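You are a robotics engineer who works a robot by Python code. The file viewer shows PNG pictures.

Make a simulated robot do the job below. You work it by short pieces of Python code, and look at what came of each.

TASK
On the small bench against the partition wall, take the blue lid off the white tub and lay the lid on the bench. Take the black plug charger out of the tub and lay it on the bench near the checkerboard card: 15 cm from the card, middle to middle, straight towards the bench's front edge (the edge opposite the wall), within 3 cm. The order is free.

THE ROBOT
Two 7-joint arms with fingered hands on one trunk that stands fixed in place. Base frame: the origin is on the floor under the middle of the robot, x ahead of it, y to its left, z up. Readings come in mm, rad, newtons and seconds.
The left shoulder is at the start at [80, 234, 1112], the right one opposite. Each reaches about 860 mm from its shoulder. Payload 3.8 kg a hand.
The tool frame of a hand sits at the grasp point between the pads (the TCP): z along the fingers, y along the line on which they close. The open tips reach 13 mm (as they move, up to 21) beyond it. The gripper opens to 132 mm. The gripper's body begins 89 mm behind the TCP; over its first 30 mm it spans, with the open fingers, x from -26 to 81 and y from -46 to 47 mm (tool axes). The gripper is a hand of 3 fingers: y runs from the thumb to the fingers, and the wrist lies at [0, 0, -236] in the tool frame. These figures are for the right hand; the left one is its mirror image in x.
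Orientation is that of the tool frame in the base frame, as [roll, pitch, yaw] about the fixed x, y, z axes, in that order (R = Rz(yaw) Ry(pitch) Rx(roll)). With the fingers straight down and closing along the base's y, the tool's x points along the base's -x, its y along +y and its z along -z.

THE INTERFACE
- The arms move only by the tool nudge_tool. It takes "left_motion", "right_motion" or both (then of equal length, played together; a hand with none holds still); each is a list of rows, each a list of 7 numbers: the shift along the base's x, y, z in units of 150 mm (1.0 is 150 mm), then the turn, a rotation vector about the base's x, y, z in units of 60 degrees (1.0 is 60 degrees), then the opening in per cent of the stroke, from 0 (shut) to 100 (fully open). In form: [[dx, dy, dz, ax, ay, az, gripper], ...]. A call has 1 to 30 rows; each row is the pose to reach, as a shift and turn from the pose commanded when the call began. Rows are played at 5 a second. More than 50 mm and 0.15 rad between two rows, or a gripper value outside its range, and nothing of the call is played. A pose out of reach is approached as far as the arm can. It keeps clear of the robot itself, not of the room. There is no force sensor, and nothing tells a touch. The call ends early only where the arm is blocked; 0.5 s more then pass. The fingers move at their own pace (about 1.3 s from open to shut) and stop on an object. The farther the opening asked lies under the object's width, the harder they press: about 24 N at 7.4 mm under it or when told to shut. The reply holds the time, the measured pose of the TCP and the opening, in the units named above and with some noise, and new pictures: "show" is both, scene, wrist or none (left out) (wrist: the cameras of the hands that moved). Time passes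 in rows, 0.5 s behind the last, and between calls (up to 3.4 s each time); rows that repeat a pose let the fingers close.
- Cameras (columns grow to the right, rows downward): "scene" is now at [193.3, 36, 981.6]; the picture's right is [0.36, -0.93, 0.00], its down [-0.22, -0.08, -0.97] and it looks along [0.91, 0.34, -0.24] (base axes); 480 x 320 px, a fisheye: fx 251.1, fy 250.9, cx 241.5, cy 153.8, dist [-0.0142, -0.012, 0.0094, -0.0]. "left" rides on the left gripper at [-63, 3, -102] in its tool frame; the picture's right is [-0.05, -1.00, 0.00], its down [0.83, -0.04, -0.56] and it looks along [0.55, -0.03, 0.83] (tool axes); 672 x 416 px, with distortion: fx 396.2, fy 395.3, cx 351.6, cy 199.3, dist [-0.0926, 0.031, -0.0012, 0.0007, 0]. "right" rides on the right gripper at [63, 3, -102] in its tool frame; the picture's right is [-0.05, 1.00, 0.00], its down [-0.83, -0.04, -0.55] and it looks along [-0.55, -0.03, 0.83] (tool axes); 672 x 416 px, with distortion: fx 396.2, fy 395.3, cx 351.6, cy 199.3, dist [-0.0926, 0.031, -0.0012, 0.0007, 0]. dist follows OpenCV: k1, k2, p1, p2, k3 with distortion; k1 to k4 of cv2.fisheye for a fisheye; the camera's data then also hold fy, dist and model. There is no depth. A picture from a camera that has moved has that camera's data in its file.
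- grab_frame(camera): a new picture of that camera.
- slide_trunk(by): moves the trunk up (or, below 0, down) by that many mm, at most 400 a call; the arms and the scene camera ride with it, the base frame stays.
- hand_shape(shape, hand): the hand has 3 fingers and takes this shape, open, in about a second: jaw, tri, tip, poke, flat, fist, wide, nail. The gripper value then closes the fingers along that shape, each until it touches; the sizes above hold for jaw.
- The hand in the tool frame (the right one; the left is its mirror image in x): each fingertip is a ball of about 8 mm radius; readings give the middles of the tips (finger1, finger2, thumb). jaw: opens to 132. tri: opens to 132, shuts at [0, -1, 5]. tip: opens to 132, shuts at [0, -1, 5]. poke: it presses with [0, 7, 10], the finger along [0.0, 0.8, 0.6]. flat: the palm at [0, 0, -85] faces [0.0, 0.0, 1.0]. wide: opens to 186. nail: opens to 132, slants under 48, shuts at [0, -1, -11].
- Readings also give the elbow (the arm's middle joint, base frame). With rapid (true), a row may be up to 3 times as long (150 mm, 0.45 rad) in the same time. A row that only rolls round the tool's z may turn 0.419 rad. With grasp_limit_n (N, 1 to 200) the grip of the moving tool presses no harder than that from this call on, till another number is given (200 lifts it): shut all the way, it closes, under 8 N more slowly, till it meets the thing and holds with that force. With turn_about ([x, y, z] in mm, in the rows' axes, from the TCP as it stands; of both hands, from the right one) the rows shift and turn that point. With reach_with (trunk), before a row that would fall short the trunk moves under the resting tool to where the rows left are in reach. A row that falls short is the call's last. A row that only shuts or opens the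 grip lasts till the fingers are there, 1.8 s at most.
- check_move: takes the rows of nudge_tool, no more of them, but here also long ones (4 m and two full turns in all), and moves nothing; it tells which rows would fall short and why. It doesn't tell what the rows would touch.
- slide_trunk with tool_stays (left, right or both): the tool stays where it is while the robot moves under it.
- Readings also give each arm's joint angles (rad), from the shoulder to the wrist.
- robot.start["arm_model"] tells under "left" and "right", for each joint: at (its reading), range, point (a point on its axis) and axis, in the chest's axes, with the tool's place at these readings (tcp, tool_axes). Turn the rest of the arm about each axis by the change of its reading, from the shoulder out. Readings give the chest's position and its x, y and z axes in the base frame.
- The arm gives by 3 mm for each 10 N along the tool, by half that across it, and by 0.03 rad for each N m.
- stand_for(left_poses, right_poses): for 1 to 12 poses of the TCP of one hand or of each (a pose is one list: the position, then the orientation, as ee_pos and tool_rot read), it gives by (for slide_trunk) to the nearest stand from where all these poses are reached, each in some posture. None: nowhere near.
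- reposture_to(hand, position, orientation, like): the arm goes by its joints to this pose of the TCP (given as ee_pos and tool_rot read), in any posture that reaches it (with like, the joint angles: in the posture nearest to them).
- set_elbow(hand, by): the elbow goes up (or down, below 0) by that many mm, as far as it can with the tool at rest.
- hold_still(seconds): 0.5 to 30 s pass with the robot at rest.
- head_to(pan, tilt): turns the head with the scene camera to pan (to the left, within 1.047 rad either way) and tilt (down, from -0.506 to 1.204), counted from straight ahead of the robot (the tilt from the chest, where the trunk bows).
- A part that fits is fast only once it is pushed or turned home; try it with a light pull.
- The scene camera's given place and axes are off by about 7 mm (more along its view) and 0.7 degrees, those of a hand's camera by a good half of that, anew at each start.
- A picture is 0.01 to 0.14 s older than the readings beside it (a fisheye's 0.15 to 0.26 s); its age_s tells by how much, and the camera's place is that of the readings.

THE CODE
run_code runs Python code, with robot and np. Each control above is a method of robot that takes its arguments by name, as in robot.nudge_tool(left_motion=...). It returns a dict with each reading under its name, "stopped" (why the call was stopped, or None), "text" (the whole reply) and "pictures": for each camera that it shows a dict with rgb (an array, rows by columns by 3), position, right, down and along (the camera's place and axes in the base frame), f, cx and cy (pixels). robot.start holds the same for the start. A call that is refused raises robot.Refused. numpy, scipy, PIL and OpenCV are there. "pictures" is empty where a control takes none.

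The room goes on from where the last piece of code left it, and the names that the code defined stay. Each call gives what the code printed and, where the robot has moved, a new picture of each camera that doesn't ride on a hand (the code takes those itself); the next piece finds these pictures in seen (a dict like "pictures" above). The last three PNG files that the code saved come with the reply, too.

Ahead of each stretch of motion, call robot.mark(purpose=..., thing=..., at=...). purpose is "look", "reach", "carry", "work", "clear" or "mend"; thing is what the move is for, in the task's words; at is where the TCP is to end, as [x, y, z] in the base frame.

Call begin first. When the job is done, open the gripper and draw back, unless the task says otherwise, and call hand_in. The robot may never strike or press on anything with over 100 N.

Request:
begin()

```text
The code runs in /workdir/runs/start0.
time: 0.0
left_ee_pos: [443.4, 199.8, 1069.0]
left_tool_rot: [-3.139, 0.0, -3.14]
left_grip_width: 132.0
left_shape: jaw
left_fingertips: [[-11.9, 74.2, 4.8], [11.5, 73.0, 5.7], [0.6, -75.9, 3.6]]
left_joint angles: [2.061, 1.286, -1.04, 1.883, -1.178, 1.873, -0.408]
left_elbow: [306.8, 449.3, 1206.4]
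right_ee_pos: [483.4, -151.4, 1044.5]
right_tool_rot: [3.14, 0.002, 3.141]
right_grip_width: 132.2
right_shape: jaw
right_fingertips: [[12.0, 73.6, 4.6], [-11.8, 73.3, 4.2], [-0.1, -74.9, 3.9]]
right_joint angles: [1.943, 1.051, -0.922, 1.737, -1.351, 1.943, 2.761]
right_elbow: [352.6, -396.8, 1169.0]
trunk travel left (down, up): [-400.0, 82.0]
chest position: [34.0, 0.1, 1101.2]
chest axes: [[0.9148, 0.0, -0.4039], [0.0, 1.0, 0.0], [0.4039, 0.0, 0.9148]]
head pan, tilt: [0.363, 0.241]
at 0 s; pictures: scene
```

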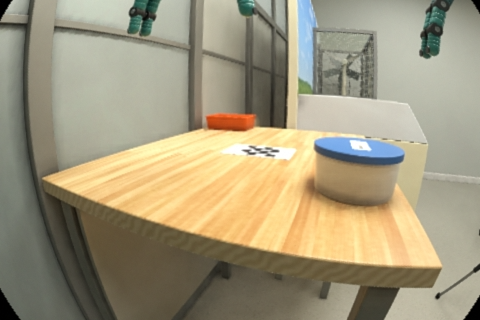

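```python
import numpy as np, cv2
from PIL import Image
print(robot.start.keys())
print(robot.start['text'] if 'text' in robot.start else '')
print(robot.start['arm_model'])
P={}
for c in ['scene','left','right']:
    r=robot.grab_frame(camera=c)
    p=r['pictures'][c]; P[c]=p
    print(c,{k:v for k,v in p.items() if k!='rgb'})
    im=Image.fromarray(p['rgb']); 
    s=3 if c=='scene' else 2
    im.resize((im.width*s,im.height*s),Image.LANCZOS).save(f'{c}0.png')
```

```text
dict_keys(['stopped', 'text', 'time', 'left_ee_pos', 'left_tool_rot', 'left_grip_width', 'left_shape', 'left_fingertips', 'left_joint angles', 'left_elbow', 'right_ee_pos', 'right_tool_rot', 'right_grip_width', 'right_shape', 'right_fingertips', 'right_joint angles', 'right_elbow', 'trunk travel left (down, up)', 'chest position', 'chest axes', 'head pan, tilt', 'pictures', 'arm_model'])
time: 0.0
left_ee_pos: [443.4, 199.8, 1069.0]
left_tool_rot: [-3.139, 0.0, -3.14]
left_grip_width: 132.0
left_shape: jaw
left_fingertips: [[-11.9, 74.2, 4.8], [11.5, 73.0, 5.7], [0.6, -75.9, 3.6]]
left_joint angles: [2.061, 1.286, -1.04, 1.883, -1.178, 1.873, -0.408]
left_elbow: [306.8, 449.3, 1206.4]
right_ee_pos: [483.4, -151.4, 1044.5]
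right_tool_rot: [3.14, 0.002, 3.141]
right_grip_width: 132.2
right_shape: jaw
right_fingertips: [[12.0, 73.6, 4.6], [-11.8, 73.3, 4.2], [-0.1, -74.9, 3.9]]
right_joint angles: [1.943, 1.051, -0.922, 1.737, -1.351, 1.943, 2.761]
right_elbow: [352.6, -396.8, 1169.0]
trunk travel left (down, up): [-400.0, 82.0]
chest position: [34.0, 0.1, 1101.2]
chest axes: [[0.9148, 0.0, -0.4039], [0.0, 1.0, 0.0], [0.4039, 0.0, 0.9148]]
head pan, tilt: [0.363, 0.241]
{'left': {'at': [2.06071, 1.28543, -1.03969, 1.88373, -1.17722, 1.87344, -0.40806], 'range': [[-1.15192, 2.96706], [-0.40143, 2.56563], [-2.56563, 2.56563], [0.03491, 2.51327], [-2.86234, 2.86234], [-2.00713, 2.00713], [-3.00197, 3.00197]], 'point': [[20.0, 173.9, 0.0], [38.0, 234.0, 28.7], [85.2, 303.6, 76.5], [206.9, 445.7, 206.2], [245.8, 376.3, 266.3], [291.6, 199.2, 352.8], [313.9, 199.1, 302.5]], 'axis': [[0.0, -0.9553, -0.2955], [-0.4705, -0.2608, 0.843], [-0.4875, -0.7195, -0.4946], [0.7782, -0.1011, -0.6198], [-0.2266, 0.8753, -0.4273], [0.8393, 0.3981, 0.3702], [-0.4041, 0.0014, 0.9147]], 'slides': [False, False, False, False, False, False, False], 'tcp': [387.2, 198.9, 136.6], 'tool_axes': [[-0.9147, -0.0013, -0.4041], [-0.0006, 1.0, -0.0018], [0.4041, -0.0014, -0.9147]]}, 'right': {'at': [1.9429, 1.05069, -0.92066, 1.73713, -1.35036, 1.94238, 2.76129], 'range': [[-1.15192, 2.96706], [-0.40143, 2.56563], [-2.56563, 2.56563], [0.03491, 2.51327], [-2.86234, 2.86234], [-2.00713, 2.00713], [-3.00197, 3.00197]], 'point': [[20.0, -173.9, 0.0], [39.0, -234.7, 26.6], [104.9, -290.1, 70.6], [267.1, -396.4, 189.9], [304.4, -326.9, 250.8], [338.7, -151.8, 346.4], [360.9, -151.8, 296.1]], 'axis': [[0.0, -0.9553, 0.2955], [0.3635, -0.2753, -0.89], [0.6812, -0.5731, 0.4555], [-0.674, -0.248, 0.6958], [0.1691, 0.8651, 0.4722], [-0.8491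, 0.3712, -0.3759], [0.4049, 0.0002, -0.9144]], 'slides': [False, False, False, False, False, False, False], 'tcp': [434.4, -151.8, 130.3], 'tool_axes': [[-0.9144, 0.0, -0.4049], [0.0, 1.0, 0.0002], [0.4049, 0.0002, -0.9144]]}}
scene {'position': array([193.3,  36. , 981.6]), 'right': array([ 0.3552, -0.9348,  0.    ]), 'down': array([-0.2226, -0.0846, -0.9712]), 'along': array([ 0.9079,  0.345 , -0.2382]), 'f': 251.1, 'cx': 241.5, 'cy': 153.8, 'fy': 250.9, 'dist': array([-0.0142, -0.012 ,  0.0094, -0.    ]), 'model': 'fisheye', 'age_s': 0.205}
left {'position': array([ 506.6,  201.6, 1171.8]), 'right': array([ 0.0532, -0.9986,  0.002 ]), 'down': array([-0.8301, -0.0431,  0.5561]), 'along': array([-0.5552, -0.0313, -0.8311]), 'f': 396.2, 'cx': 351.6, 'cy': 199.3, 'fy': 395.3, 'dist': array([-0.0926,  0.031 , -0.0012,  0.0007,  0.    ]), 'model': 'radial', 'age_s': 0.031}
right {'position': array([ 420.3, -148.4, 1147.5]), 'right': array([ 0.0502,  0.9987, -0.0022]), 'down': array([ 0.8303, -0.0405,  0.5559]), 'along': array([ 0.5551, -0.0297, -0.8312]), 'f': 396.2, 'cx': 351.6, 'cy': 199.3, 'fy': 395.3, 'dist': array([-0.0926,  0.031 , -0.0012,  0.0007,  0.    ]), 'model': 'radial', 'age_s': 0.024}
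at 0 s; pictures: scene0.png, left0.png, right0.png
```

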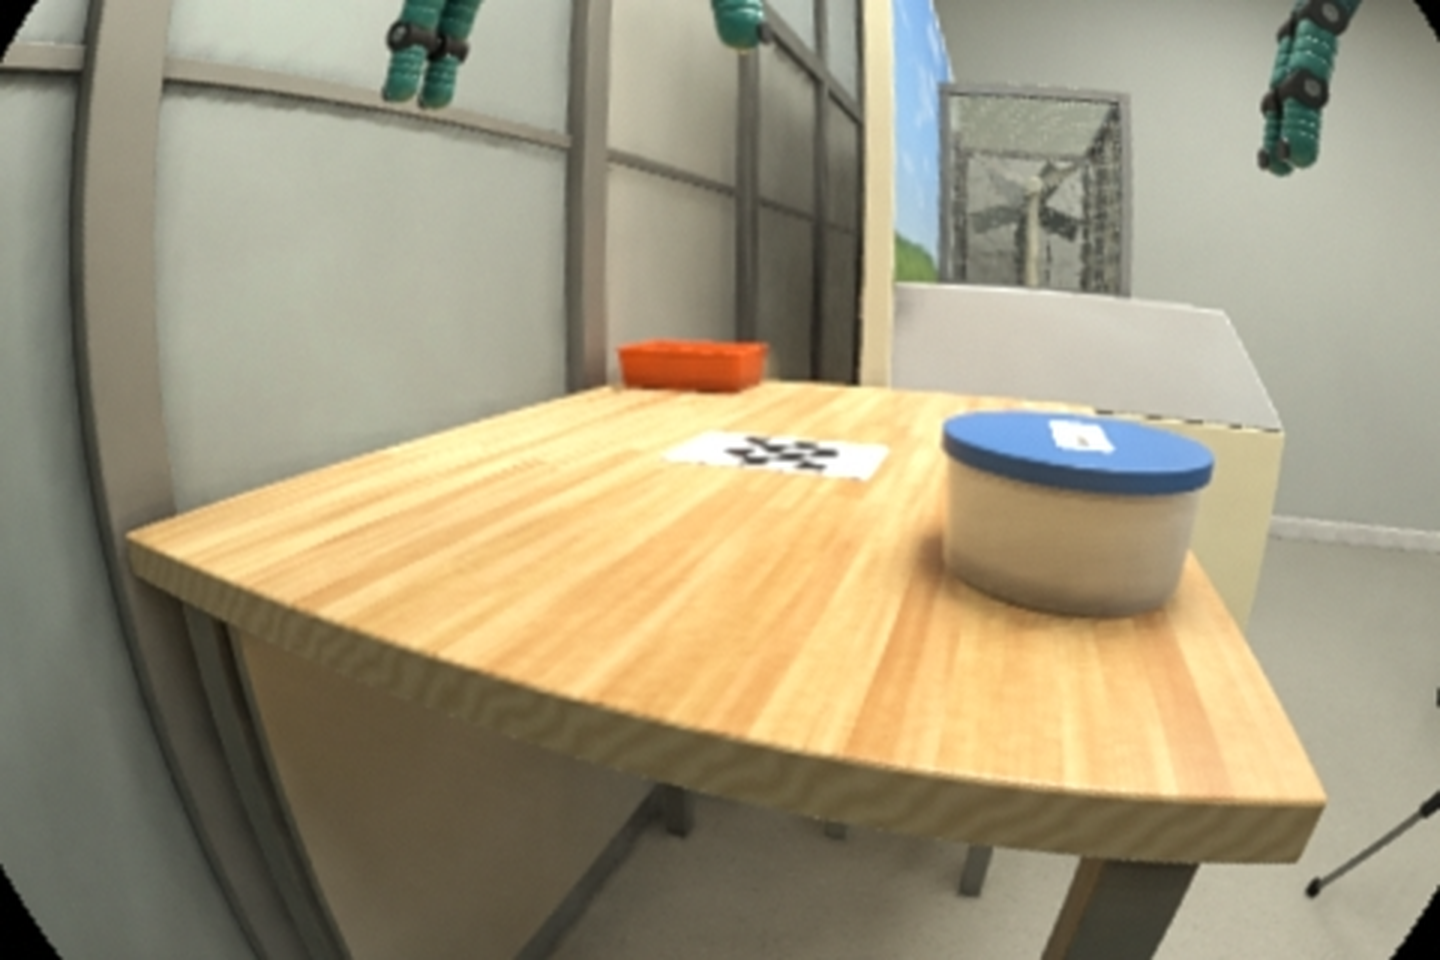

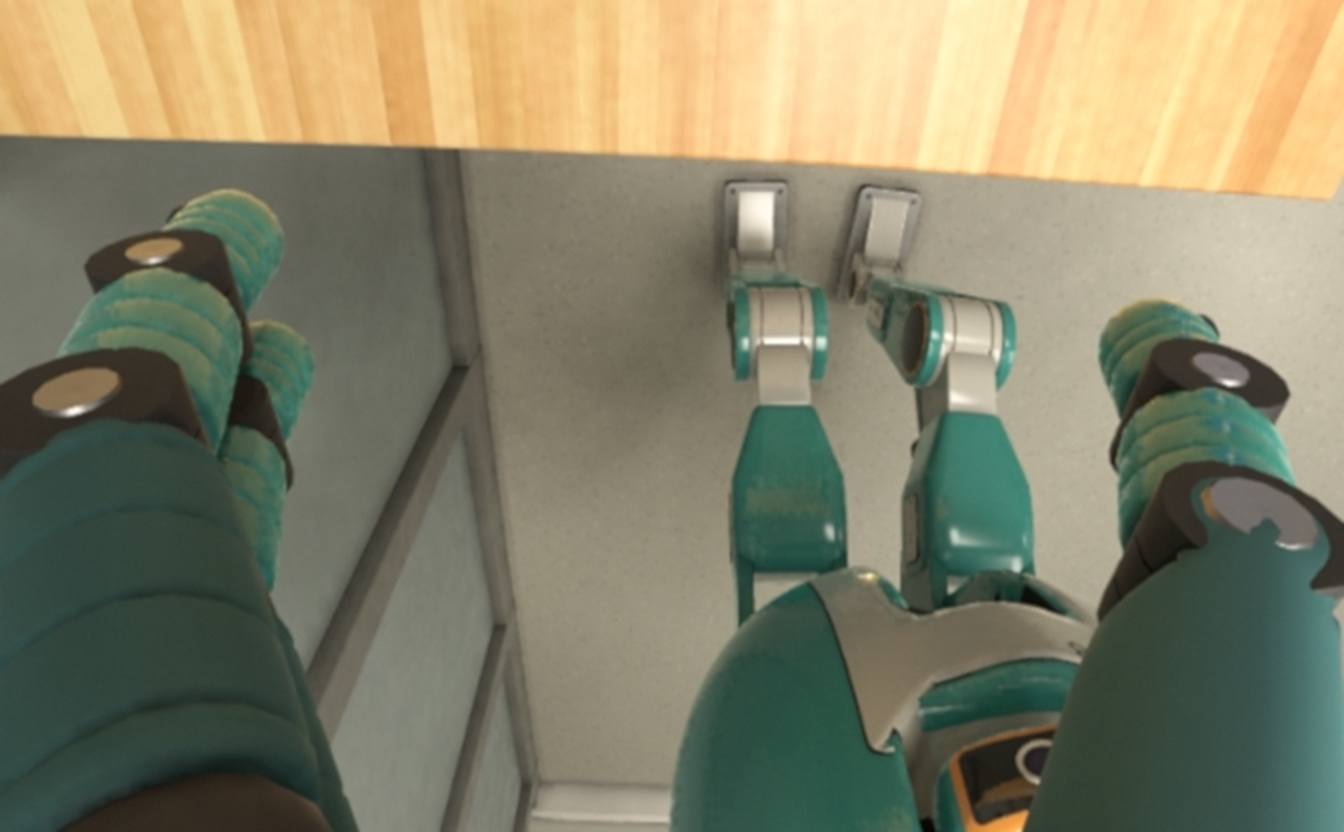

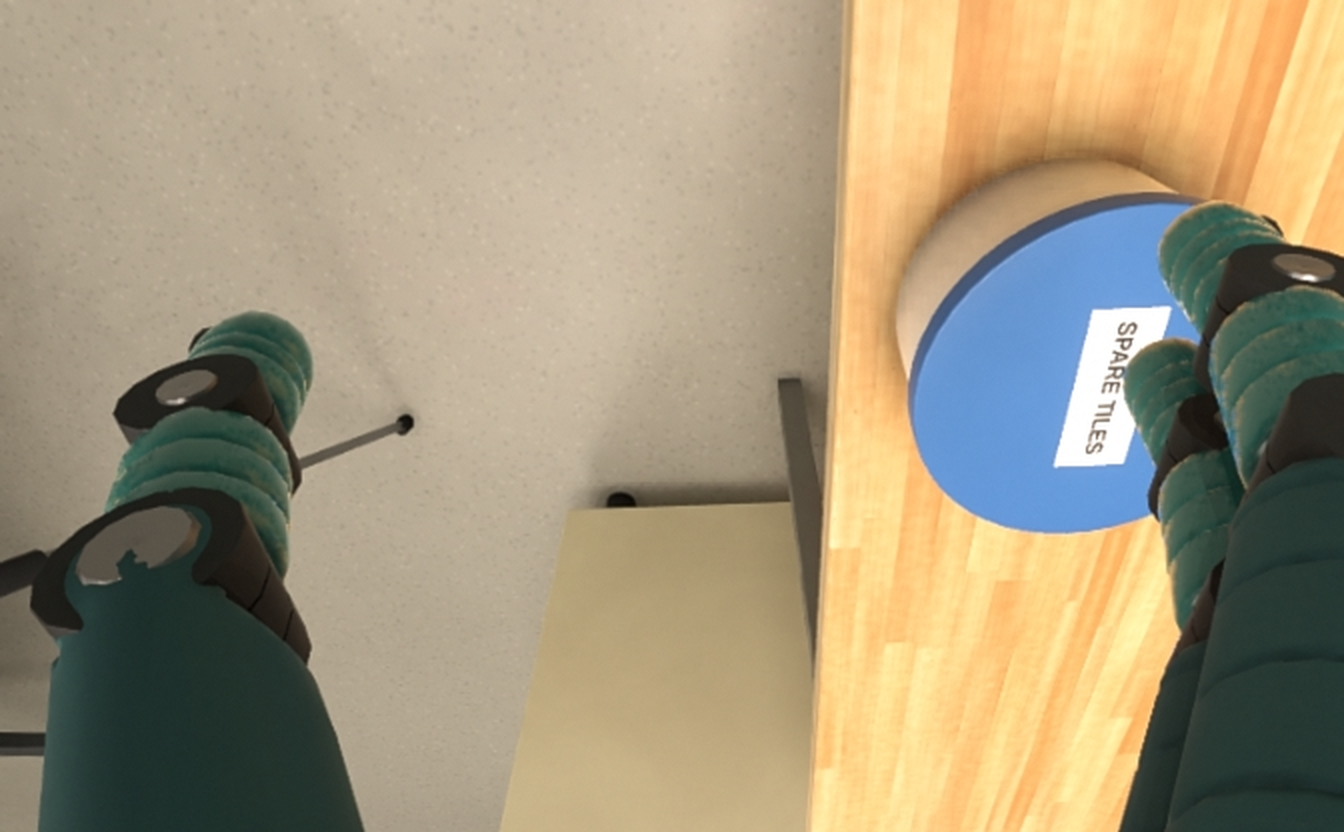

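```python
def K_(p): return np.array([[p['f'],0,p['cx']],[0,p['fy'],p['cy']],[0,0,1.]])
def Rc(p): return np.array([p['right'],p['down'],p['along']]).T
def ray(p,u,v):
    pt=np.array([[[u,v]]],float)
    if p['model']=='fisheye': n=cv2.fisheye.undistortPoints(pt,K_(p),np.array(p['dist'],float))[0,0]
    else: n=cv2.undistortPointsIter(pt,K_(p),np.array(p['dist'],float),None,None,(3,100,1e-9))[0,0]
    d=Rc(p)@np.array([n[0],n[1],1.]); return d/np.linalg.norm(d)
def onz(p,u,v,z):
    d=ray(p,u,v); o=np.array(p['position']); return o+d*(z-o[2])/d[2]
def proj(p,X):
    X=np.atleast_2d(np.array(X,float)); c=(X-p['position'])@Rc(p)
    if p['model']=='fisheye': q,_=cv2.fisheye.projectPoints(c.reshape(-1,1,3),np.zeros(3),np.zeros(3),K_(p),np.array(p['dist'],float))
    else: q,_=cv2.projectPoints(c.reshape(-1,1,3),np.zeros(3),np.zeros(3),K_(p),np.array(p['dist'],float))
    return q.reshape(-1,2)
def tri(*obs):
    A=np.zeros((3,3));b=np.zeros(3);L=[]
    for p,u,v in obs:
        d=ray(p,u,v);o=np.array(p['position']);M=np.eye(3)-np.outer(d,d);A+=M;b+=M@o;L.append((M,o))
    X=np.linalg.solve(A,b); return X,[np.linalg.norm(M@(X-o)) for M,o in L]
def s2(u,v,s): return ((u+.5)/s-.5,(v+.5)/s-.5)
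def crop(p,box,s,name):
    im=Image.fromarray(p['rgb']).crop(box); im.resize((im.width*s,im.height*s),Image.BICUBIC).save(name)
S,L,R=P['scene'],P['left'],P['right']
print('corner',tri((S,*s2(1324,801,3)),(L,*s2(1332,199,2))))
for a,b in [((1048,420),(1171,307)),((1094,421),(1093,309)),((1114,451),(1093,309)),((1061,448),(1171,307)),((1094,421),(1055,466)),((1048,420),(1123,464))]:
    print(a,b,tri((S,*s2(*a,3)),(R,*s2(*b,2))))
crop(S,(300,120,420,220),8,'a.png'); crop(S,(190,100,320,180),8,'b.png'); crop(R,(430,60,640,290),4,'c.png')
```

```text
corner (array([ 402.94194484, -104.57402116,  824.00147404]), [np.float64(1.7715684703947592), np.float64(1.7715684703948882)])
(1048, 420) (1171, 307) (array([546.33329447,   5.86983917, 919.55699714]), [np.float64(5.7299577308568646), np.float64(5.729957730856899)])
(1094, 421) (1093, 309) (array([547.06522638, -18.65936694, 919.81047822]), [np.float64(8.008168287074255), np.float64(8.00816828707425)])
(1114, 451) (1093, 309) (array([547.70756705, -23.13232286, 911.12895029]), [np.float64(0.21702147037866854), np.float64(0.21702147037878133)])
(1061, 448) (1171, 307) (array([547.81460335,   3.6485094 , 910.79629281]), [np.float64(1.0025970764183443), np.float64(1.002597076418466)])
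(1094, 421) (1055, 466) (array([615.63804575, -22.11241718, 912.60552306]), [np.float64(1.1429098638609685), np.float64(1.142909863860913)])
(1048, 420) (1123, 464) (array([616.90953965,   5.04298446, 911.16404731]), [np.float64(0.392066304686656), np.float64(0.3920663046866327)])
at 0 s; pictures: a.png, b.png, c.png
```

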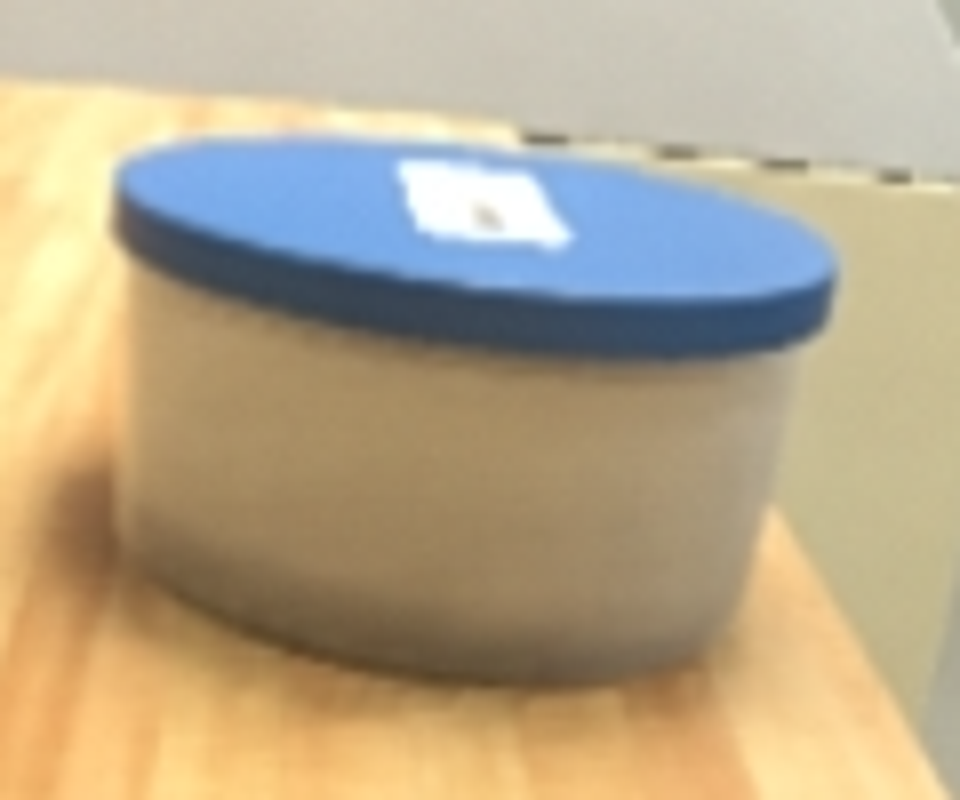

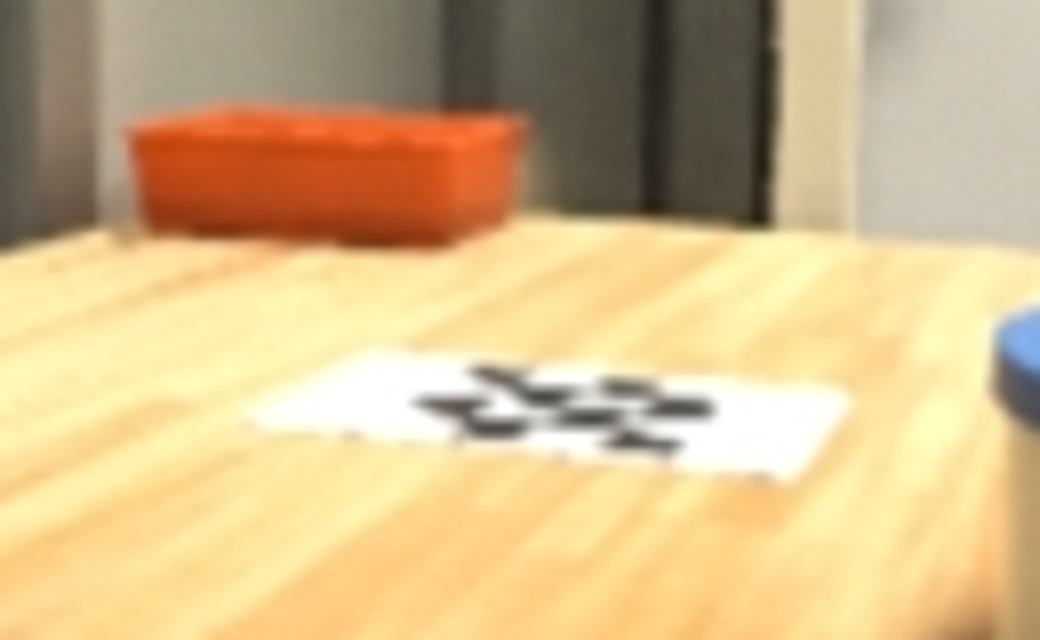

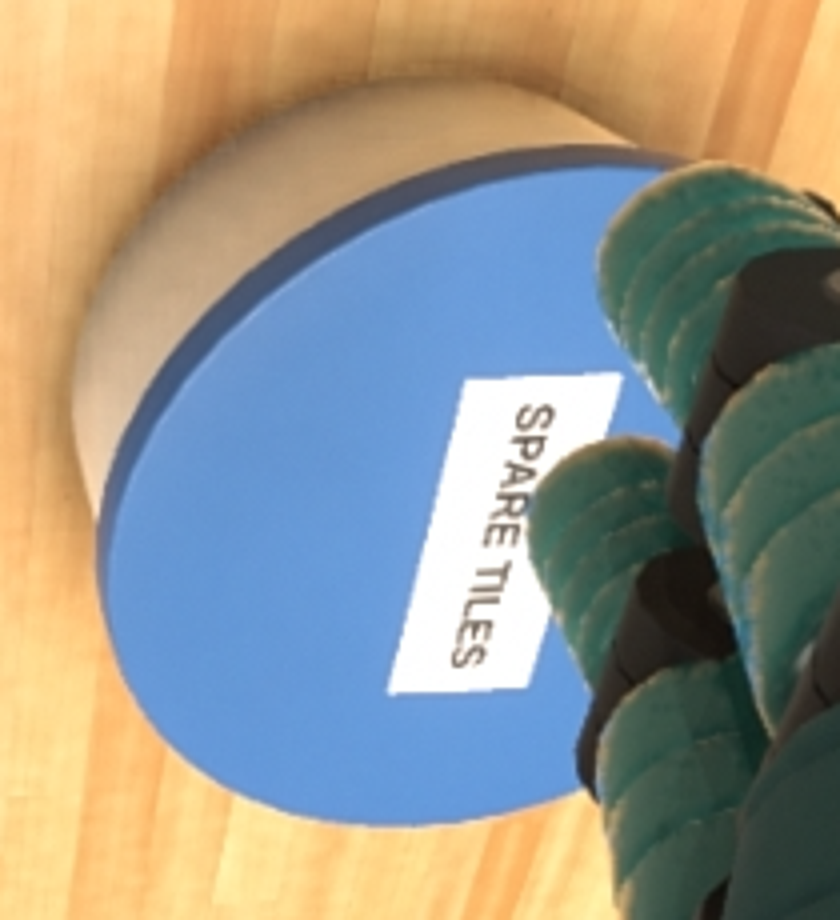

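```python
from scipy.optimize import least_squares
def cp(box,s,u,v): return (box[0]+(u+.5)/s-.5, box[1]+(v+.5)/s-.5)
bR=(430,60);bS=(300,120)
topR=[(640,167),(560,169),(470,184),(380,218),(290,275),(200,363),(140,460),(110,560),(120,660),(170,745),(260,805),(390,826),(500,818),(580,795)]
botR=[(440,74),(330,90),(230,138),(150,210),(95,295),(74,390)]
skR=[(580,144),(480,155),(390,185),(290,245),(200,328),(135,420),(100,520)]
def circ(pts):
    pts=np.array(pts)[:,:2]
    f=lambda q: np.linalg.norm(pts-q[:2],axis=1)-q[2]
    r=least_squares(f,[*pts.mean(0),80]); return r.x.round(1),np.abs(r.fun).max().round(2)
for z in [905,911,917]: print('lid top',z,circ([onz(R,*cp(bR,4,*q),z) for q in topR]))
for z in [897,900,903]: print('skirt',z,circ([onz(R,*cp(bR,4,*q),z) for q in skR]))
for z in [818,824,830,836]: print('bottom',z,circ([onz(R,*cp(bR,4,*q),z) for q in botR]))
topS=[(116,180),(160,148),(280,134),(450,140),(600,162),(740,200),(815,238),(835,268),(780,293),(650,299),(500,290),(350,266),(220,235),(140,207)]
botS=[(125,560),(200,605),(300,648),(430,678),(540,688),(640,680),(705,655)]
for z in [905,911,917]: print('lid top S',z,circ([onz(S,*cp(bS,8,*q),z) for q in topS]))
for z in [818,824,830,836]: print('bottom S',z,circ([onz(S,*cp(bS,8,*q),z) for q in botS]))
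for z in [824,830]:
    print(z)
    for n,q in dict(nr=(1324,801),nl=(128,537),fr=(1095,408),fl=(610,385),edge=(1200,565),e2=(700,720)).items(): print(n,onz(S,*s2(*q,3),z).round())
    print('card',[onz(S,*cp((190,100),8,*q),z).round() for q in [(245,425),(365,348),(853,392),(790,480)]])
    print('edge R',[onz(R,*s2(*q,2),z).round() for q in [(853,0),(838,300),(828,550),(814,830)]])
    print('edge L',[onz(L,*s2(*q,2),z).round() for q in [(0,134),(600,154),(1332,199)]])
```

```text
lid top 905 (array([585.7,  -5.6,  73.3]), np.float64(0.89))
lid top 911 (array([581.7,  -9.2,  71.5]), np.float64(0.87))
lid top 917 (array([577.6, -12.7,  69.7]), np.float64(0.84))
skirt 897 (array([586.1,  -5. ,  74.4]), np.float64(0.42))
skirt 900 (array([584.1,  -6.8,  73.5]), np.float64(0.41))
skirt 903 (array([582.1,  -8.5,  72.6]), np.float64(0.41))
bottom 818 (array([593.7,   1.8,  69.2]), np.float64(0.18))
bottom 824 (array([590.5,  -1. ,  68. ]), np.float64(0.18))
bottom 830 (array([587.3,  -3.7,  66.7]), np.float64(0.18))
bottom 836 (array([584.2,  -6.4,  65.5]), np.float64(0.17))
lid top S 905 (array([612.2, -12.2,  78.5]), np.float64(3.95))
lid top S 911 (array([579.4,  -8.4,  72.3]), np.float64(3.64))
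lid top S 917 (array([546.6,  -4.6,  66.2]), np.float64(3.33))
bottom S 818 (array([646.3, -18.3,  79.7]), np.float64(1.86))
bottom S 824 (array([629.7, -16.3,  76.7]), np.float64(1.8))
bottom S 830 (array([613.1, -14.3,  73.8]), np.float64(1.73))
bottom S 836 (array([596.4, -12.3,  70.9]), np.float64(1.66))
824
nr [ 404. -107.  824.]
nl [414. 601. 824.]
fr [1285. -112.  824.]
fl [1200.  609.  824.]
edge [ 647. -109.  824.]
e2 [413. 130. 824.]
card [array([785., 322., 824.]), array([922., 334., 824.]), array([911., 137., 824.]), array([779., 137., 824.])]
edge R [array([460., -95., 824.]), array([585., -96., 824.]), array([743., -95., 824.]), array([1061.,  -92.,  824.])]
edge L [array([402., 516., 824.]), array([402., 241., 824.]), array([ 403., -102.,  824.])]
830
nr [ 396. -102.  830.]
nl [405. 579. 830.]
fr [1243. -106.  830.]
fl [1162.  587.  830.]
edge [ 630. -103.  830.]
e2 [405. 126. 830.]
card [array([763., 311., 830.]), array([894., 323., 830.]), array([884., 133., 830.]), array([757., 133., 830.])]
edge R [array([459., -96., 830.]), array([582., -97., 830.]), array([737., -96., 830.]), array([1049.,  -93.,  830.])]
edge L [array([404., 510., 830.]), array([404., 240., 830.]), array([405., -97., 830.])]
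at 0 s; pictures: none, as the robot has not moved
```

```python
from scipy.spatial.transform import Rotation as Rot
def Rm(rpy): return Rot.from_euler('xyz',rpy).as_matrix()
def rpy(M): return Rot.from_matrix(M).as_euler('xyz')
Rdown=np.array([[-1,0,0],[0,1,0],[0,0,-1.]])
def Rt(tilt=0,yaw=0,roll=0):
    # fingers lean forward by tilt, in the direction yaw; roll about tool z
    return Rot.from_euler('z',yaw,degrees=True).as_matrix()@Rot.from_euler('y',-tilt,degrees=True).as_matrix()@Rdown@Rot.from_euler('z',roll,degrees=True).as_matrix()
print(Rt(30)[:,2])
for t in [0,10,20,30,40,50]:
    r=robot.stand_for(left_poses=[[820,72,850,*rpy(Rt(t,-10))]])
    print(t,r if not isinstance(r,dict) else r.get('text'))
r=robot.stand_for(left_poses=[[582,-9,905,*rpy(Rt(0))],[582,-9,850,*rpy(Rt(0))],[560,230,845,*rpy(Rt(0))]]);print(r)
```

```text
[ 0.5        0.        -0.8660254]
0 by: None
10 by: None
20 by: None
30 by: None
40 by: -200.0
50 by: -200.0
{'stopped': None, 'text': 'by: -100.0', 'by': -100.0, 'pictures': {}}
at 0 s; pictures: scene
```

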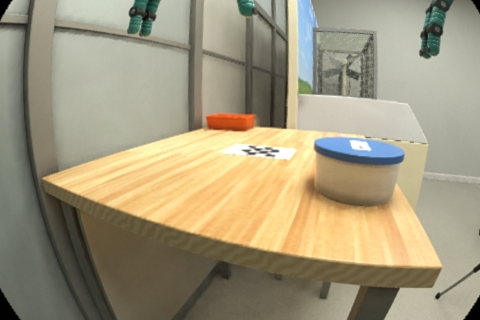

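```python
def sf(l=None,r=None):
    kw={}
    if l: kw['left_poses']=l
    if r: kw['right_poses']=r
    return robot.stand_for(**kw)['by']
for P_ in [[582,-9,905],[582,-9,850],[560,230,845],[582,-9,960]]:
    print(P_,[sf([[*P_,*rpy(Rt(t,-20))]]) for t in [0,10,20,30,45]])
for x in [760,780,800,820]:
    print(x,'L',[sf([[x,72,850,*rpy(Rt(t,-12))]]) for t in [0,15,25,30,35,40,50,60]])
for x in [780,800,820]:
    print(x,'R',[sf(None,[[x,72,850,*rpy(Rt(t,22,180))]]) for t in [30,40,50,60]])
```

```text
[582, -9, 905] [0.0, 0.0, 0.0, 0.0, 0.0]
[582, -9, 850] [-100.0, -100.0, 0.0, 0.0, 0.0]
[560, 230, 845] [0.0, 0.0, 0.0, 0.0, 0.0]
[582, -9, 960] [0.0, 0.0, 0.0, 0.0, 0.0]
760 L [None, None, -100.0, -100.0, -100.0, -100.0, -100.0, -100.0]
780 L [None, None, None, -100.0, -100.0, -200.0, -200.0, -100.0]
800 L [None, None, None, None, -100.0, -200.0, -200.0, -200.0]
820 L [None, None, None, None, None, -200.0, -200.0, -200.0]
780 R [None, -200.0, -200.0, -200.0]
800 R [None, None, -200.0, -200.0]
820 R [None, None, -200.0, -200.0]
at 0 s; pictures: scene
```

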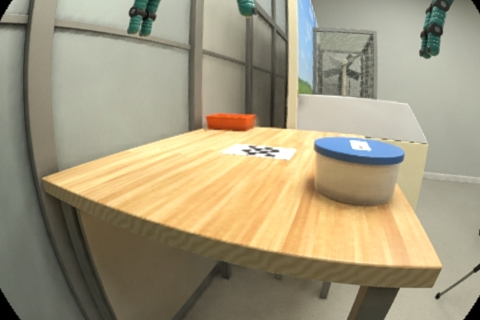

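```python
def avg(c,n=6):
    ps=[robot.grab_frame(camera=c) for _ in range(n)]
    q=[r['pictures'][c] for r in ps]
    p=dict(q[-1]); p['rgb']=np.mean([x['rgb'] for x in q],0).round().astype(np.uint8)
    for k in ['position','right','down','along']: p[k]=np.mean([x[k] for x in q],0)
    p['r']=ps[-1]
    return p
S=avg('scene',10);L=avg('left');R=avg('right')
r=robot.start
def tips(r,h): 
    return np.array(r[h+'_ee_pos'])+np.array(r[h+'_fingertips'])@Rm(r[h+'_tool_rot']).T
T=np.vstack([tips(r,'left'),tips(r,'right')]); print(T)
q=proj(S,T); print(q)
from PIL import ImageDraw
def over(p,box,s,pts,name,rad=None):
    im=Image.fromarray(p['rgb']).crop(box); im=im.resize((im.width*s,im.height*s),Image.BICUBIC); d=ImageDraw.Draw(im)
    for i,(u,v) in enumerate(pts):
        x,y=(u-box[0]+.5)*s-.5,(v-box[1]+.5)*s-.5
        d.ellipse([x-2,y-2,x+2,y+2],fill='red')
        if rad is not None: d.ellipse([x-rad[i]*s,y-rad[i]*s,x+rad[i]*s,y+rad[i]*s],outline='red')
    im.save(name)
rad=8*251/np.linalg.norm(T-S['position'],axis=1)
over(S,(110,0,270,50),8,q,'a.png',rad); over(S,(400,0,480,70),10,q,'b.png',rad)
crop(S,(210,130,310,170),12,'c.png')
```

```text
[[ 455.18183028  274.00616438 1064.00764145]
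 [ 431.78377485  272.76656847 1063.11075566]
 [ 442.92089758  123.89006223 1065.59679429]
 [ 471.45261524  -77.78567355 1039.99323407]
 [ 495.25158624  -78.10041483 1040.44035494]
 [ 483.46365233 -226.29374454 1040.48092328]]
[[147.04763662  38.28529909]
 [136.0886239   36.39929544]
 [247.65760976  17.06621291]
 [430.01239658  53.72592124]
 [423.48213236  56.29342019]
 [515.89001152  75.39983318]]
at 0 s; pictures: a.png, b.png, c.png
```

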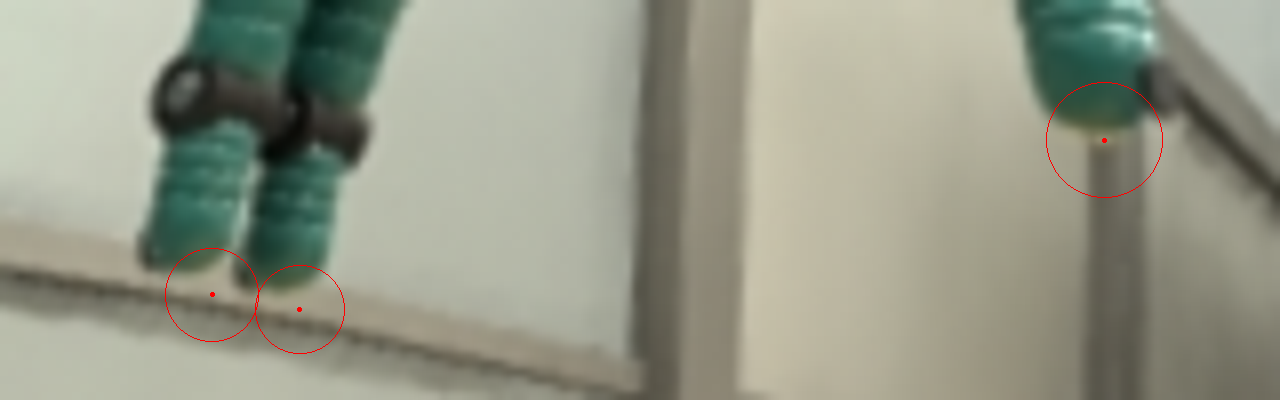

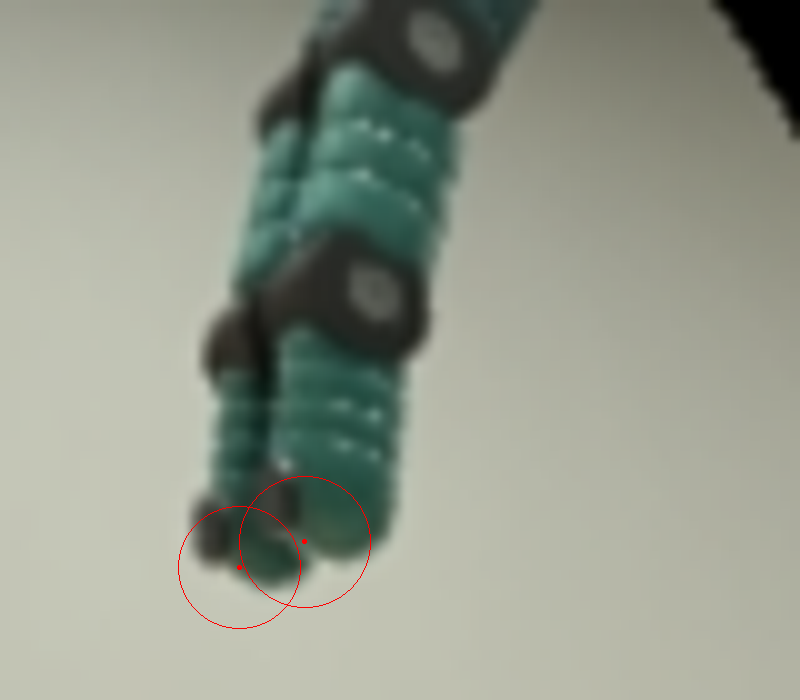

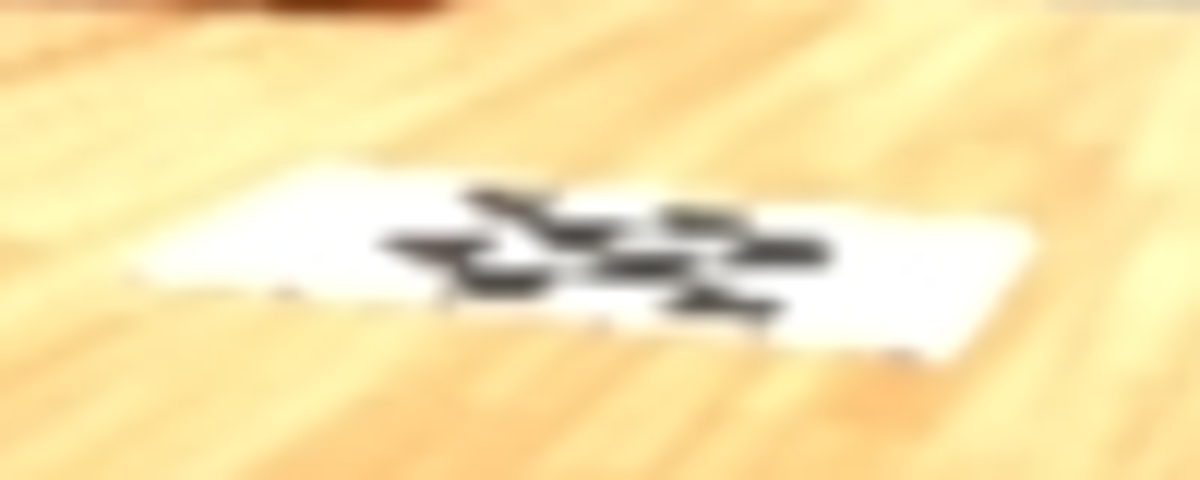

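```python
def sphere_outline(p,c,rad=8):
    o=np.array(p['position']);d=c-o;D=np.linalg.norm(d);d=d/D
    a=np.cross(d,[0,1,0.3]);a/=np.linalg.norm(a);b=np.cross(d,a);al=np.arcsin(rad/D)
    t=np.linspace(0,2*np.pi,40)
    return proj(p,o+100*(np.cos(al)*d+np.sin(al)*(np.outer(np.cos(t),a)+np.outer(np.sin(t),b))))
over(L,(0,60,672,260),2,np.vstack([sphere_outline(L,t) for t in T[:3]]),'a.png')
over(R,(0,60,672,260),2,np.vstack([sphere_outline(R,t) for t in T[3:]]),'b.png')
crop(S,(0,90,480,300),3,'c.png')
```

```text
at 0 s; pictures: a.png, b.png, c.png
```

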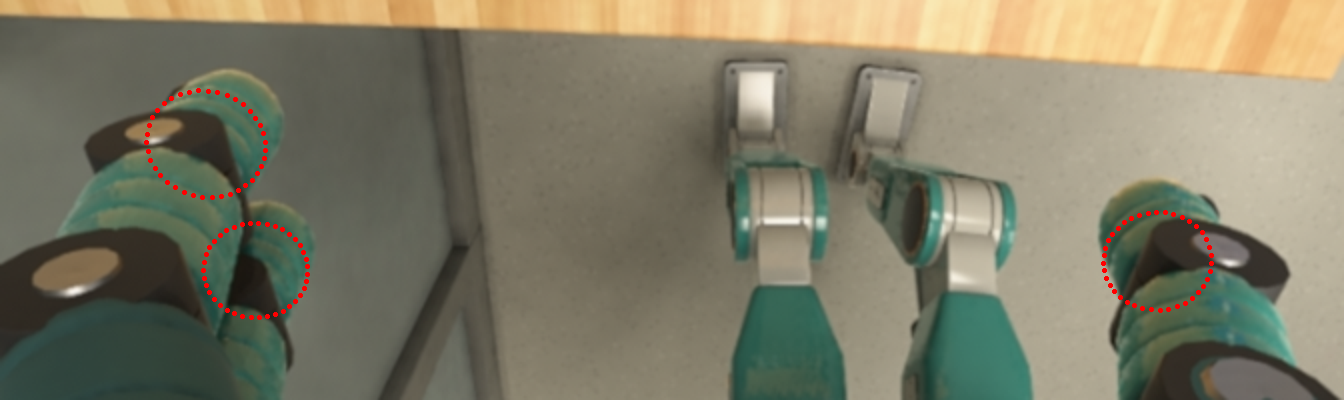

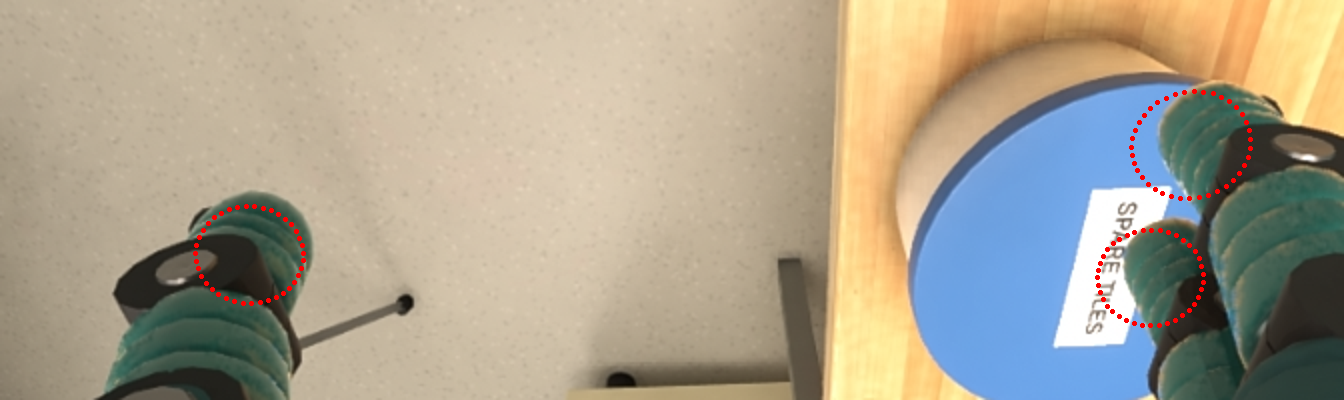

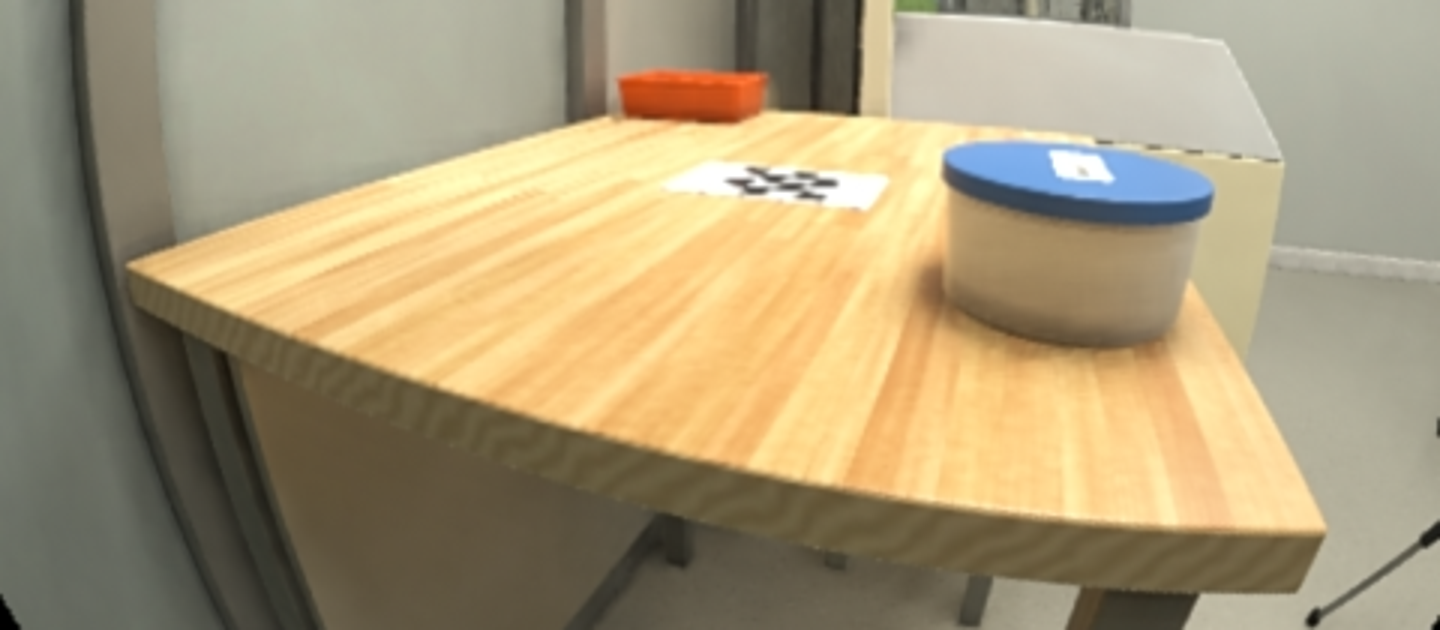

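```python
rs=[robot.grab_frame(camera='scene') for _ in range(10)]
Tm=np.mean([np.vstack([tips(r,'left'),tips(r,'right')]) for r in rs],0); print(Tm.round(1))
def corr(p,c):
    q=dict(p); M=Rc(p); M2=M@Rot.from_rotvec(np.radians(c[3:6])).as_matrix()
    q['position']=np.array(p['position'])+M@c[:3]; q['right'],q['down'],q['along']=M2.T; return q
def angres(p,uv,X):  # pixel residual
    return (proj(p,X)-np.atleast_2d(uv)).ravel()
tipS=[cp((110,0),8,289,245),cp((110,0),8,191,224),cp((110,0),8,1093,81),cp((400,0),10,335,497),cp((400,0),10,270,528)]
tipL=proj(L,T[:3])+np.array([[17,-21],[7,-22],[-3,-31]])/2
tipR=proj(R,T[3:])+np.array([[27,-10],[25,-11],[7,-13]])/2
labS=[cp(bS,8,*q) for q in [(420,236),(573,243),(525,167),(398,161)]]
labR=[cp(bR,4,*q) for q in [(623,373),(464,379),(387,694),(527,687)]]
cardS=[cp((210,130),12,*q) for q in [(125,272),(320,163),(1040,228),(948,364)]]
nearS=[s2(u,v+270,3) for u,v in [(128,265),(1324,530),(700,453)]]
frontS=[s2(u,v+270,3) for u,v in [(1324,530),(1192,285),(1095,138)]]
wallS=[s2(u,v+270,3) for u,v in [(128,265),(610,116)]]
frontR=[s2(*q,2) for q in [(853,0),(838,300),(828,550),(814,830)]]
nearL=[s2(*q,2) for q in [(0,134),(600,154),(1332,199)]]
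def edge_sub(p,pts,axis,w=4):
    return pts
def resid(x,ret=False):
    cS,cL,cR=x[:6],x[6:12],x[12:18]
    zb,xn,yf,th,lx,ly,lz,lr,br=x[18:27]; lab=x[27:35].reshape(4,2)
    s,l,r_=corr(S,cS),corr(L,cL),corr(R,cR)
    e=[cS/[4,4,6,.45,.45,.45],cL/[2.3,2.3,3,.27,.27,.27],cR/[2.3,2.3,3,.27,.27,.27]]
    e+=[angres(s,tipS,Tm[:5])/1.0,angres(l,tipL,Tm[:3])/4,angres(r_,tipR,Tm[3:])/4]
    LX=np.c_[lab,np.full(4,lz)]
    e+=[angres(s,labS,LX)/1.0,angres(r_,labR,LX)/.5]
    def cres(p,pts,z,rad,sig):
        X=np.array([onz(p,*q,z) for q in pts]); d=X[:,:2]-[lx,ly]; Y=X.copy(); Y[:,:2]=[lx,ly]+d/np.linalg.norm(d,axis=1)[:,None]*rad
        tg=np.c_[-d[:,1],d[:,0],0*d[:,0]];tg/=np.linalg.norm(tg,axis=1)[:,None]
        a=proj(p,Y);t=proj(p,Y+tg)-a;t/=np.linalg.norm(t,axis=1)[:,None]
        dd=np.array(pts)-a; return (dd[:,0]*t[:,1]-dd[:,1]*t[:,0])/sig
    e+=[cres(r_,[cp(bR,4,*q) for q in topR],lz,lr,.8),cres(r_,[cp(bR,4,*q) for q in botR],zb,br,1),cres(s,[cp(bS,8,*q) for q in topS],lz,lr,.7),cres(s,[cp(bS,8,*q) for q in botS],zb,br,.8)]
    ex=np.array([np.cos(th),np.sin(th),0]);ey=np.array([-np.sin(th),np.cos(th),0]);C=np.array([xn,yf,zb])
    def lres(p,pts,d,sig):
        n=np.cross(C-p['position'],d);n/=np.linalg.norm(n); return np.array([ray(p,*q)@n*p['f']/sig for q in pts])
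    e+=[lres(s,nearS,ey,.7),lres(s,frontS,ex,.7),lres(r_,frontR,ex,1),lres(l,nearL,ey,.7),lres(l,nearL[-1:],ex,1.5)]
    if ret: return e
    return np.concatenate(e)
x0=np.r_[np.zeros(18),832,404,-98,0,582,-9,911,72,66,548,4,548,-23,616,-22,617,5]
sol=least_squares(resid,x0); x=sol.x
sd=np.sqrt(np.diag(np.linalg.inv(sol.jac.T@sol.jac)))
np.set_printoptions(suppress=True,precision=2,linewidth=160)
print(x[:18].reshape(3,6)); print(x[18:27],sd[18:27]); print([np.abs(e).max().round(1) for e in resid(x,True)])
cS,cL,cR=x[:6],x[6:12],x[12:18]
cc=np.array([onz(corr(S,cS),*q,x[18]) for q in cardS]);print(cc,cc.mean(0))
```

```text
Traceback (most recent call last):
  File "code8", line 3, in <module>
    Tm=np.mean([np.vstack([tips(r,'left'),tips(r,'right')]) for r in rs],0); print(Tm.round(1))
                           ~~~~^^^^^^^^^^
  File "code6", line 12, in tips
    return np.array(r[h+'_ee_pos'])+np.array(r[h+'_fingertips'])@Rm(r[h+'_tool_rot']).T
                    ~^^^^^^^^^^^^^
KeyError: 'left_ee_pos'
at 0 s; pictures: none, as the robot has not moved
```

```python
print(rs[0].keys(), rs[0]['text'])
r=robot.start
nomR=np.array([[12,73.8,4.8],[-12,73.8,4.8],[0,-75.2,3.9]]);nomL=nomR*[-1,1,1]
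Tm=np.vstack([np.array(r['left_ee_pos'])+nomL@Rm(r['left_tool_rot']).T,np.array(r['right_ee_pos'])+nomR@Rm(r['right_tool_rot']).T])
def corr(p,c):
    q=dict(p); M=Rc(p); M2=M@Rot.from_rotvec(np.radians(c[3:6])).as_matrix()
    q['position']=np.array(p['position'])+M@c[:3]; q['right'],q['down'],q['along']=M2.T; return q
def angres(p,uv,X):  # pixel residual
    return (proj(p,X)-np.atleast_2d(uv)).ravel()
tipS=[cp((110,0),8,289,245),cp((110,0),8,191,224),cp((110,0),8,1093,81),cp((400,0),10,335,497),cp((400,0),10,270,528)]
tipL=proj(L,T[:3])+np.array([[17,-21],[7,-22],[-3,-31]])/2
tipR=proj(R,T[3:])+np.array([[27,-10],[25,-11],[7,-13]])/2
labS=[cp(bS,8,*q) for q in [(420,236),(573,243),(525,167),(398,161)]]
labR=[cp(bR,4,*q) for q in [(623,373),(464,379),(387,694),(527,687)]]
cardS=[cp((210,130),12,*q) for q in [(125,272),(320,163),(1040,228),(948,364)]]
nearS=[s2(u,v+270,3) for u,v in [(128,265),(1324,530)]]
frontS=[s2(u,v+270,3) for u,v in [(1324,530),(1192,285),(1095,138)]]
frontR=[s2(*q,2) for q in [(853,0),(838,300),(828,550),(814,830)]]
nearL=[s2(*q,2) for q in [(0,134),(600,154),(1332,199)]]
def cres(p,pts,c,z,rad,sig):
    X=np.array([onz(p,*q,z) for q in pts]); d=X[:,:2]-c; Y=X.copy(); Y[:,:2]=c+d/np.linalg.norm(d,axis=1)[:,None]*rad
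    tg=np.c_[-d[:,1],d[:,0],0*d[:,0]];tg/=np.linalg.norm(tg,axis=1)[:,None]
    a=proj(p,Y);t=proj(p,Y+tg)-a;t/=np.linalg.norm(t,axis=1)[:,None]
    dd=np.array(pts)-a; return (dd[:,0]*t[:,1]-dd[:,1]*t[:,0])/sig
def resid(x,ret=False):
    cS,cL,cR=x[:6],x[6:12],x[12:18]
    zb,xn,yf,th,lx,ly,lz,lr,br=x[18:27]; lab=x[27:35].reshape(4,2); c=np.array([lx,ly])
    s,l,r_=corr(S,cS),corr(L,cL),corr(R,cR)
    e=[cS/[4,4,6,.45,.45,.45],cL/[2.3,2.3,3,.27,.27,.27],cR/[2.3,2.3,3,.27,.27,.27]]
    e+=[angres(s,tipS,Tm[:5])/1.0,angres(l,tipL,Tm[:3])/4,angres(r_,tipR,Tm[3:])/4]
    LX=np.c_[lab,np.full(4,lz)]
    e+=[angres(s,labS,LX)/1.0,angres(r_,labR,LX)/.5]
    e+=[cres(r_,[cp(bR,4,*q) for q in topR],c,lz,lr,.8),cres(r_,[cp(bR,4,*q) for q in botR],c,zb,br,1),cres(s,[cp(bS,8,*q) for q in topS],c,lz,lr,.7),cres(s,[cp(bS,8,*q) for q in botS],c,zb,br,.8)]
    ex=np.array([np.cos(th),np.sin(th),0]);ey=np.array([-np.sin(th),np.cos(th),0]);C=np.array([xn,yf,zb])
    def lres(p,pts,d,sig):
        n=np.cross(C-p['position'],d);n/=np.linalg.norm(n); return np.array([ray(p,*q)@n*p['f']/sig for q in pts])
    e+=[lres(s,nearS,ey,.7),lres(s,frontS,ex,.7),lres(r_,frontR,ex,1),lres(l,nearL,ey,.7),lres(l,nearL[-1:],ex,1.5)]
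    if ret: return e
    return np.concatenate(e)
x0=np.r_[np.zeros(18),832,404,-98,0,582,-9,911,72,66,548,4,548,-23,616,-22,617,5]
sol=least_squares(resid,x0); x=sol.x
sd=np.sqrt(np.diag(np.linalg.inv(sol.jac.T@sol.jac)))
np.set_printoptions(suppress=True,precision=2,linewidth=160)
print(x[:18].reshape(3,6)); print(x[18:27],sd[18:27]); print([float(np.abs(e).max().round(1)) for e in resid(x,True)])
cS,cL,cR=x[:6],x[6:12],x[12:18]
cc=np.array([onz(corr(S,cS),*q,x[18]) for q in cardS]);print(cc,cc.mean(0))
```

```text
dict_keys(['stopped', 'text', 'taken', 'pictures']) taken
[[ 0.21  2.57  6.75 -0.72  0.28 -0.49]
 [-1.03  3.41 -1.29 -0.5  -0.09  0.13]
 [-1.53  1.37  3.46 -0.16 -0.31  0.17]]
[830.09 397.19 -99.46  -0.   589.86  -9.52 903.34  73.    64.73] [1.13 1.29 1.01 0.   1.29 0.75 0.88 0.44 0.62]
[1.6, 1.9, 1.2, 1.1, 0.7, 1.0, 1.0, 0.1, 1.0, 0.9, 1.0, 1.8, 1.2, 1.1, 1.5, 0.8, 0.0]
[[727.13 290.79 830.09]
 [839.2  293.6  830.09]
 [840.07 124.67 830.09]
 [723.04 124.18 830.09]] [782.36 208.31 830.09]
at 0 s; pictures: none, as the robot has not moved
```

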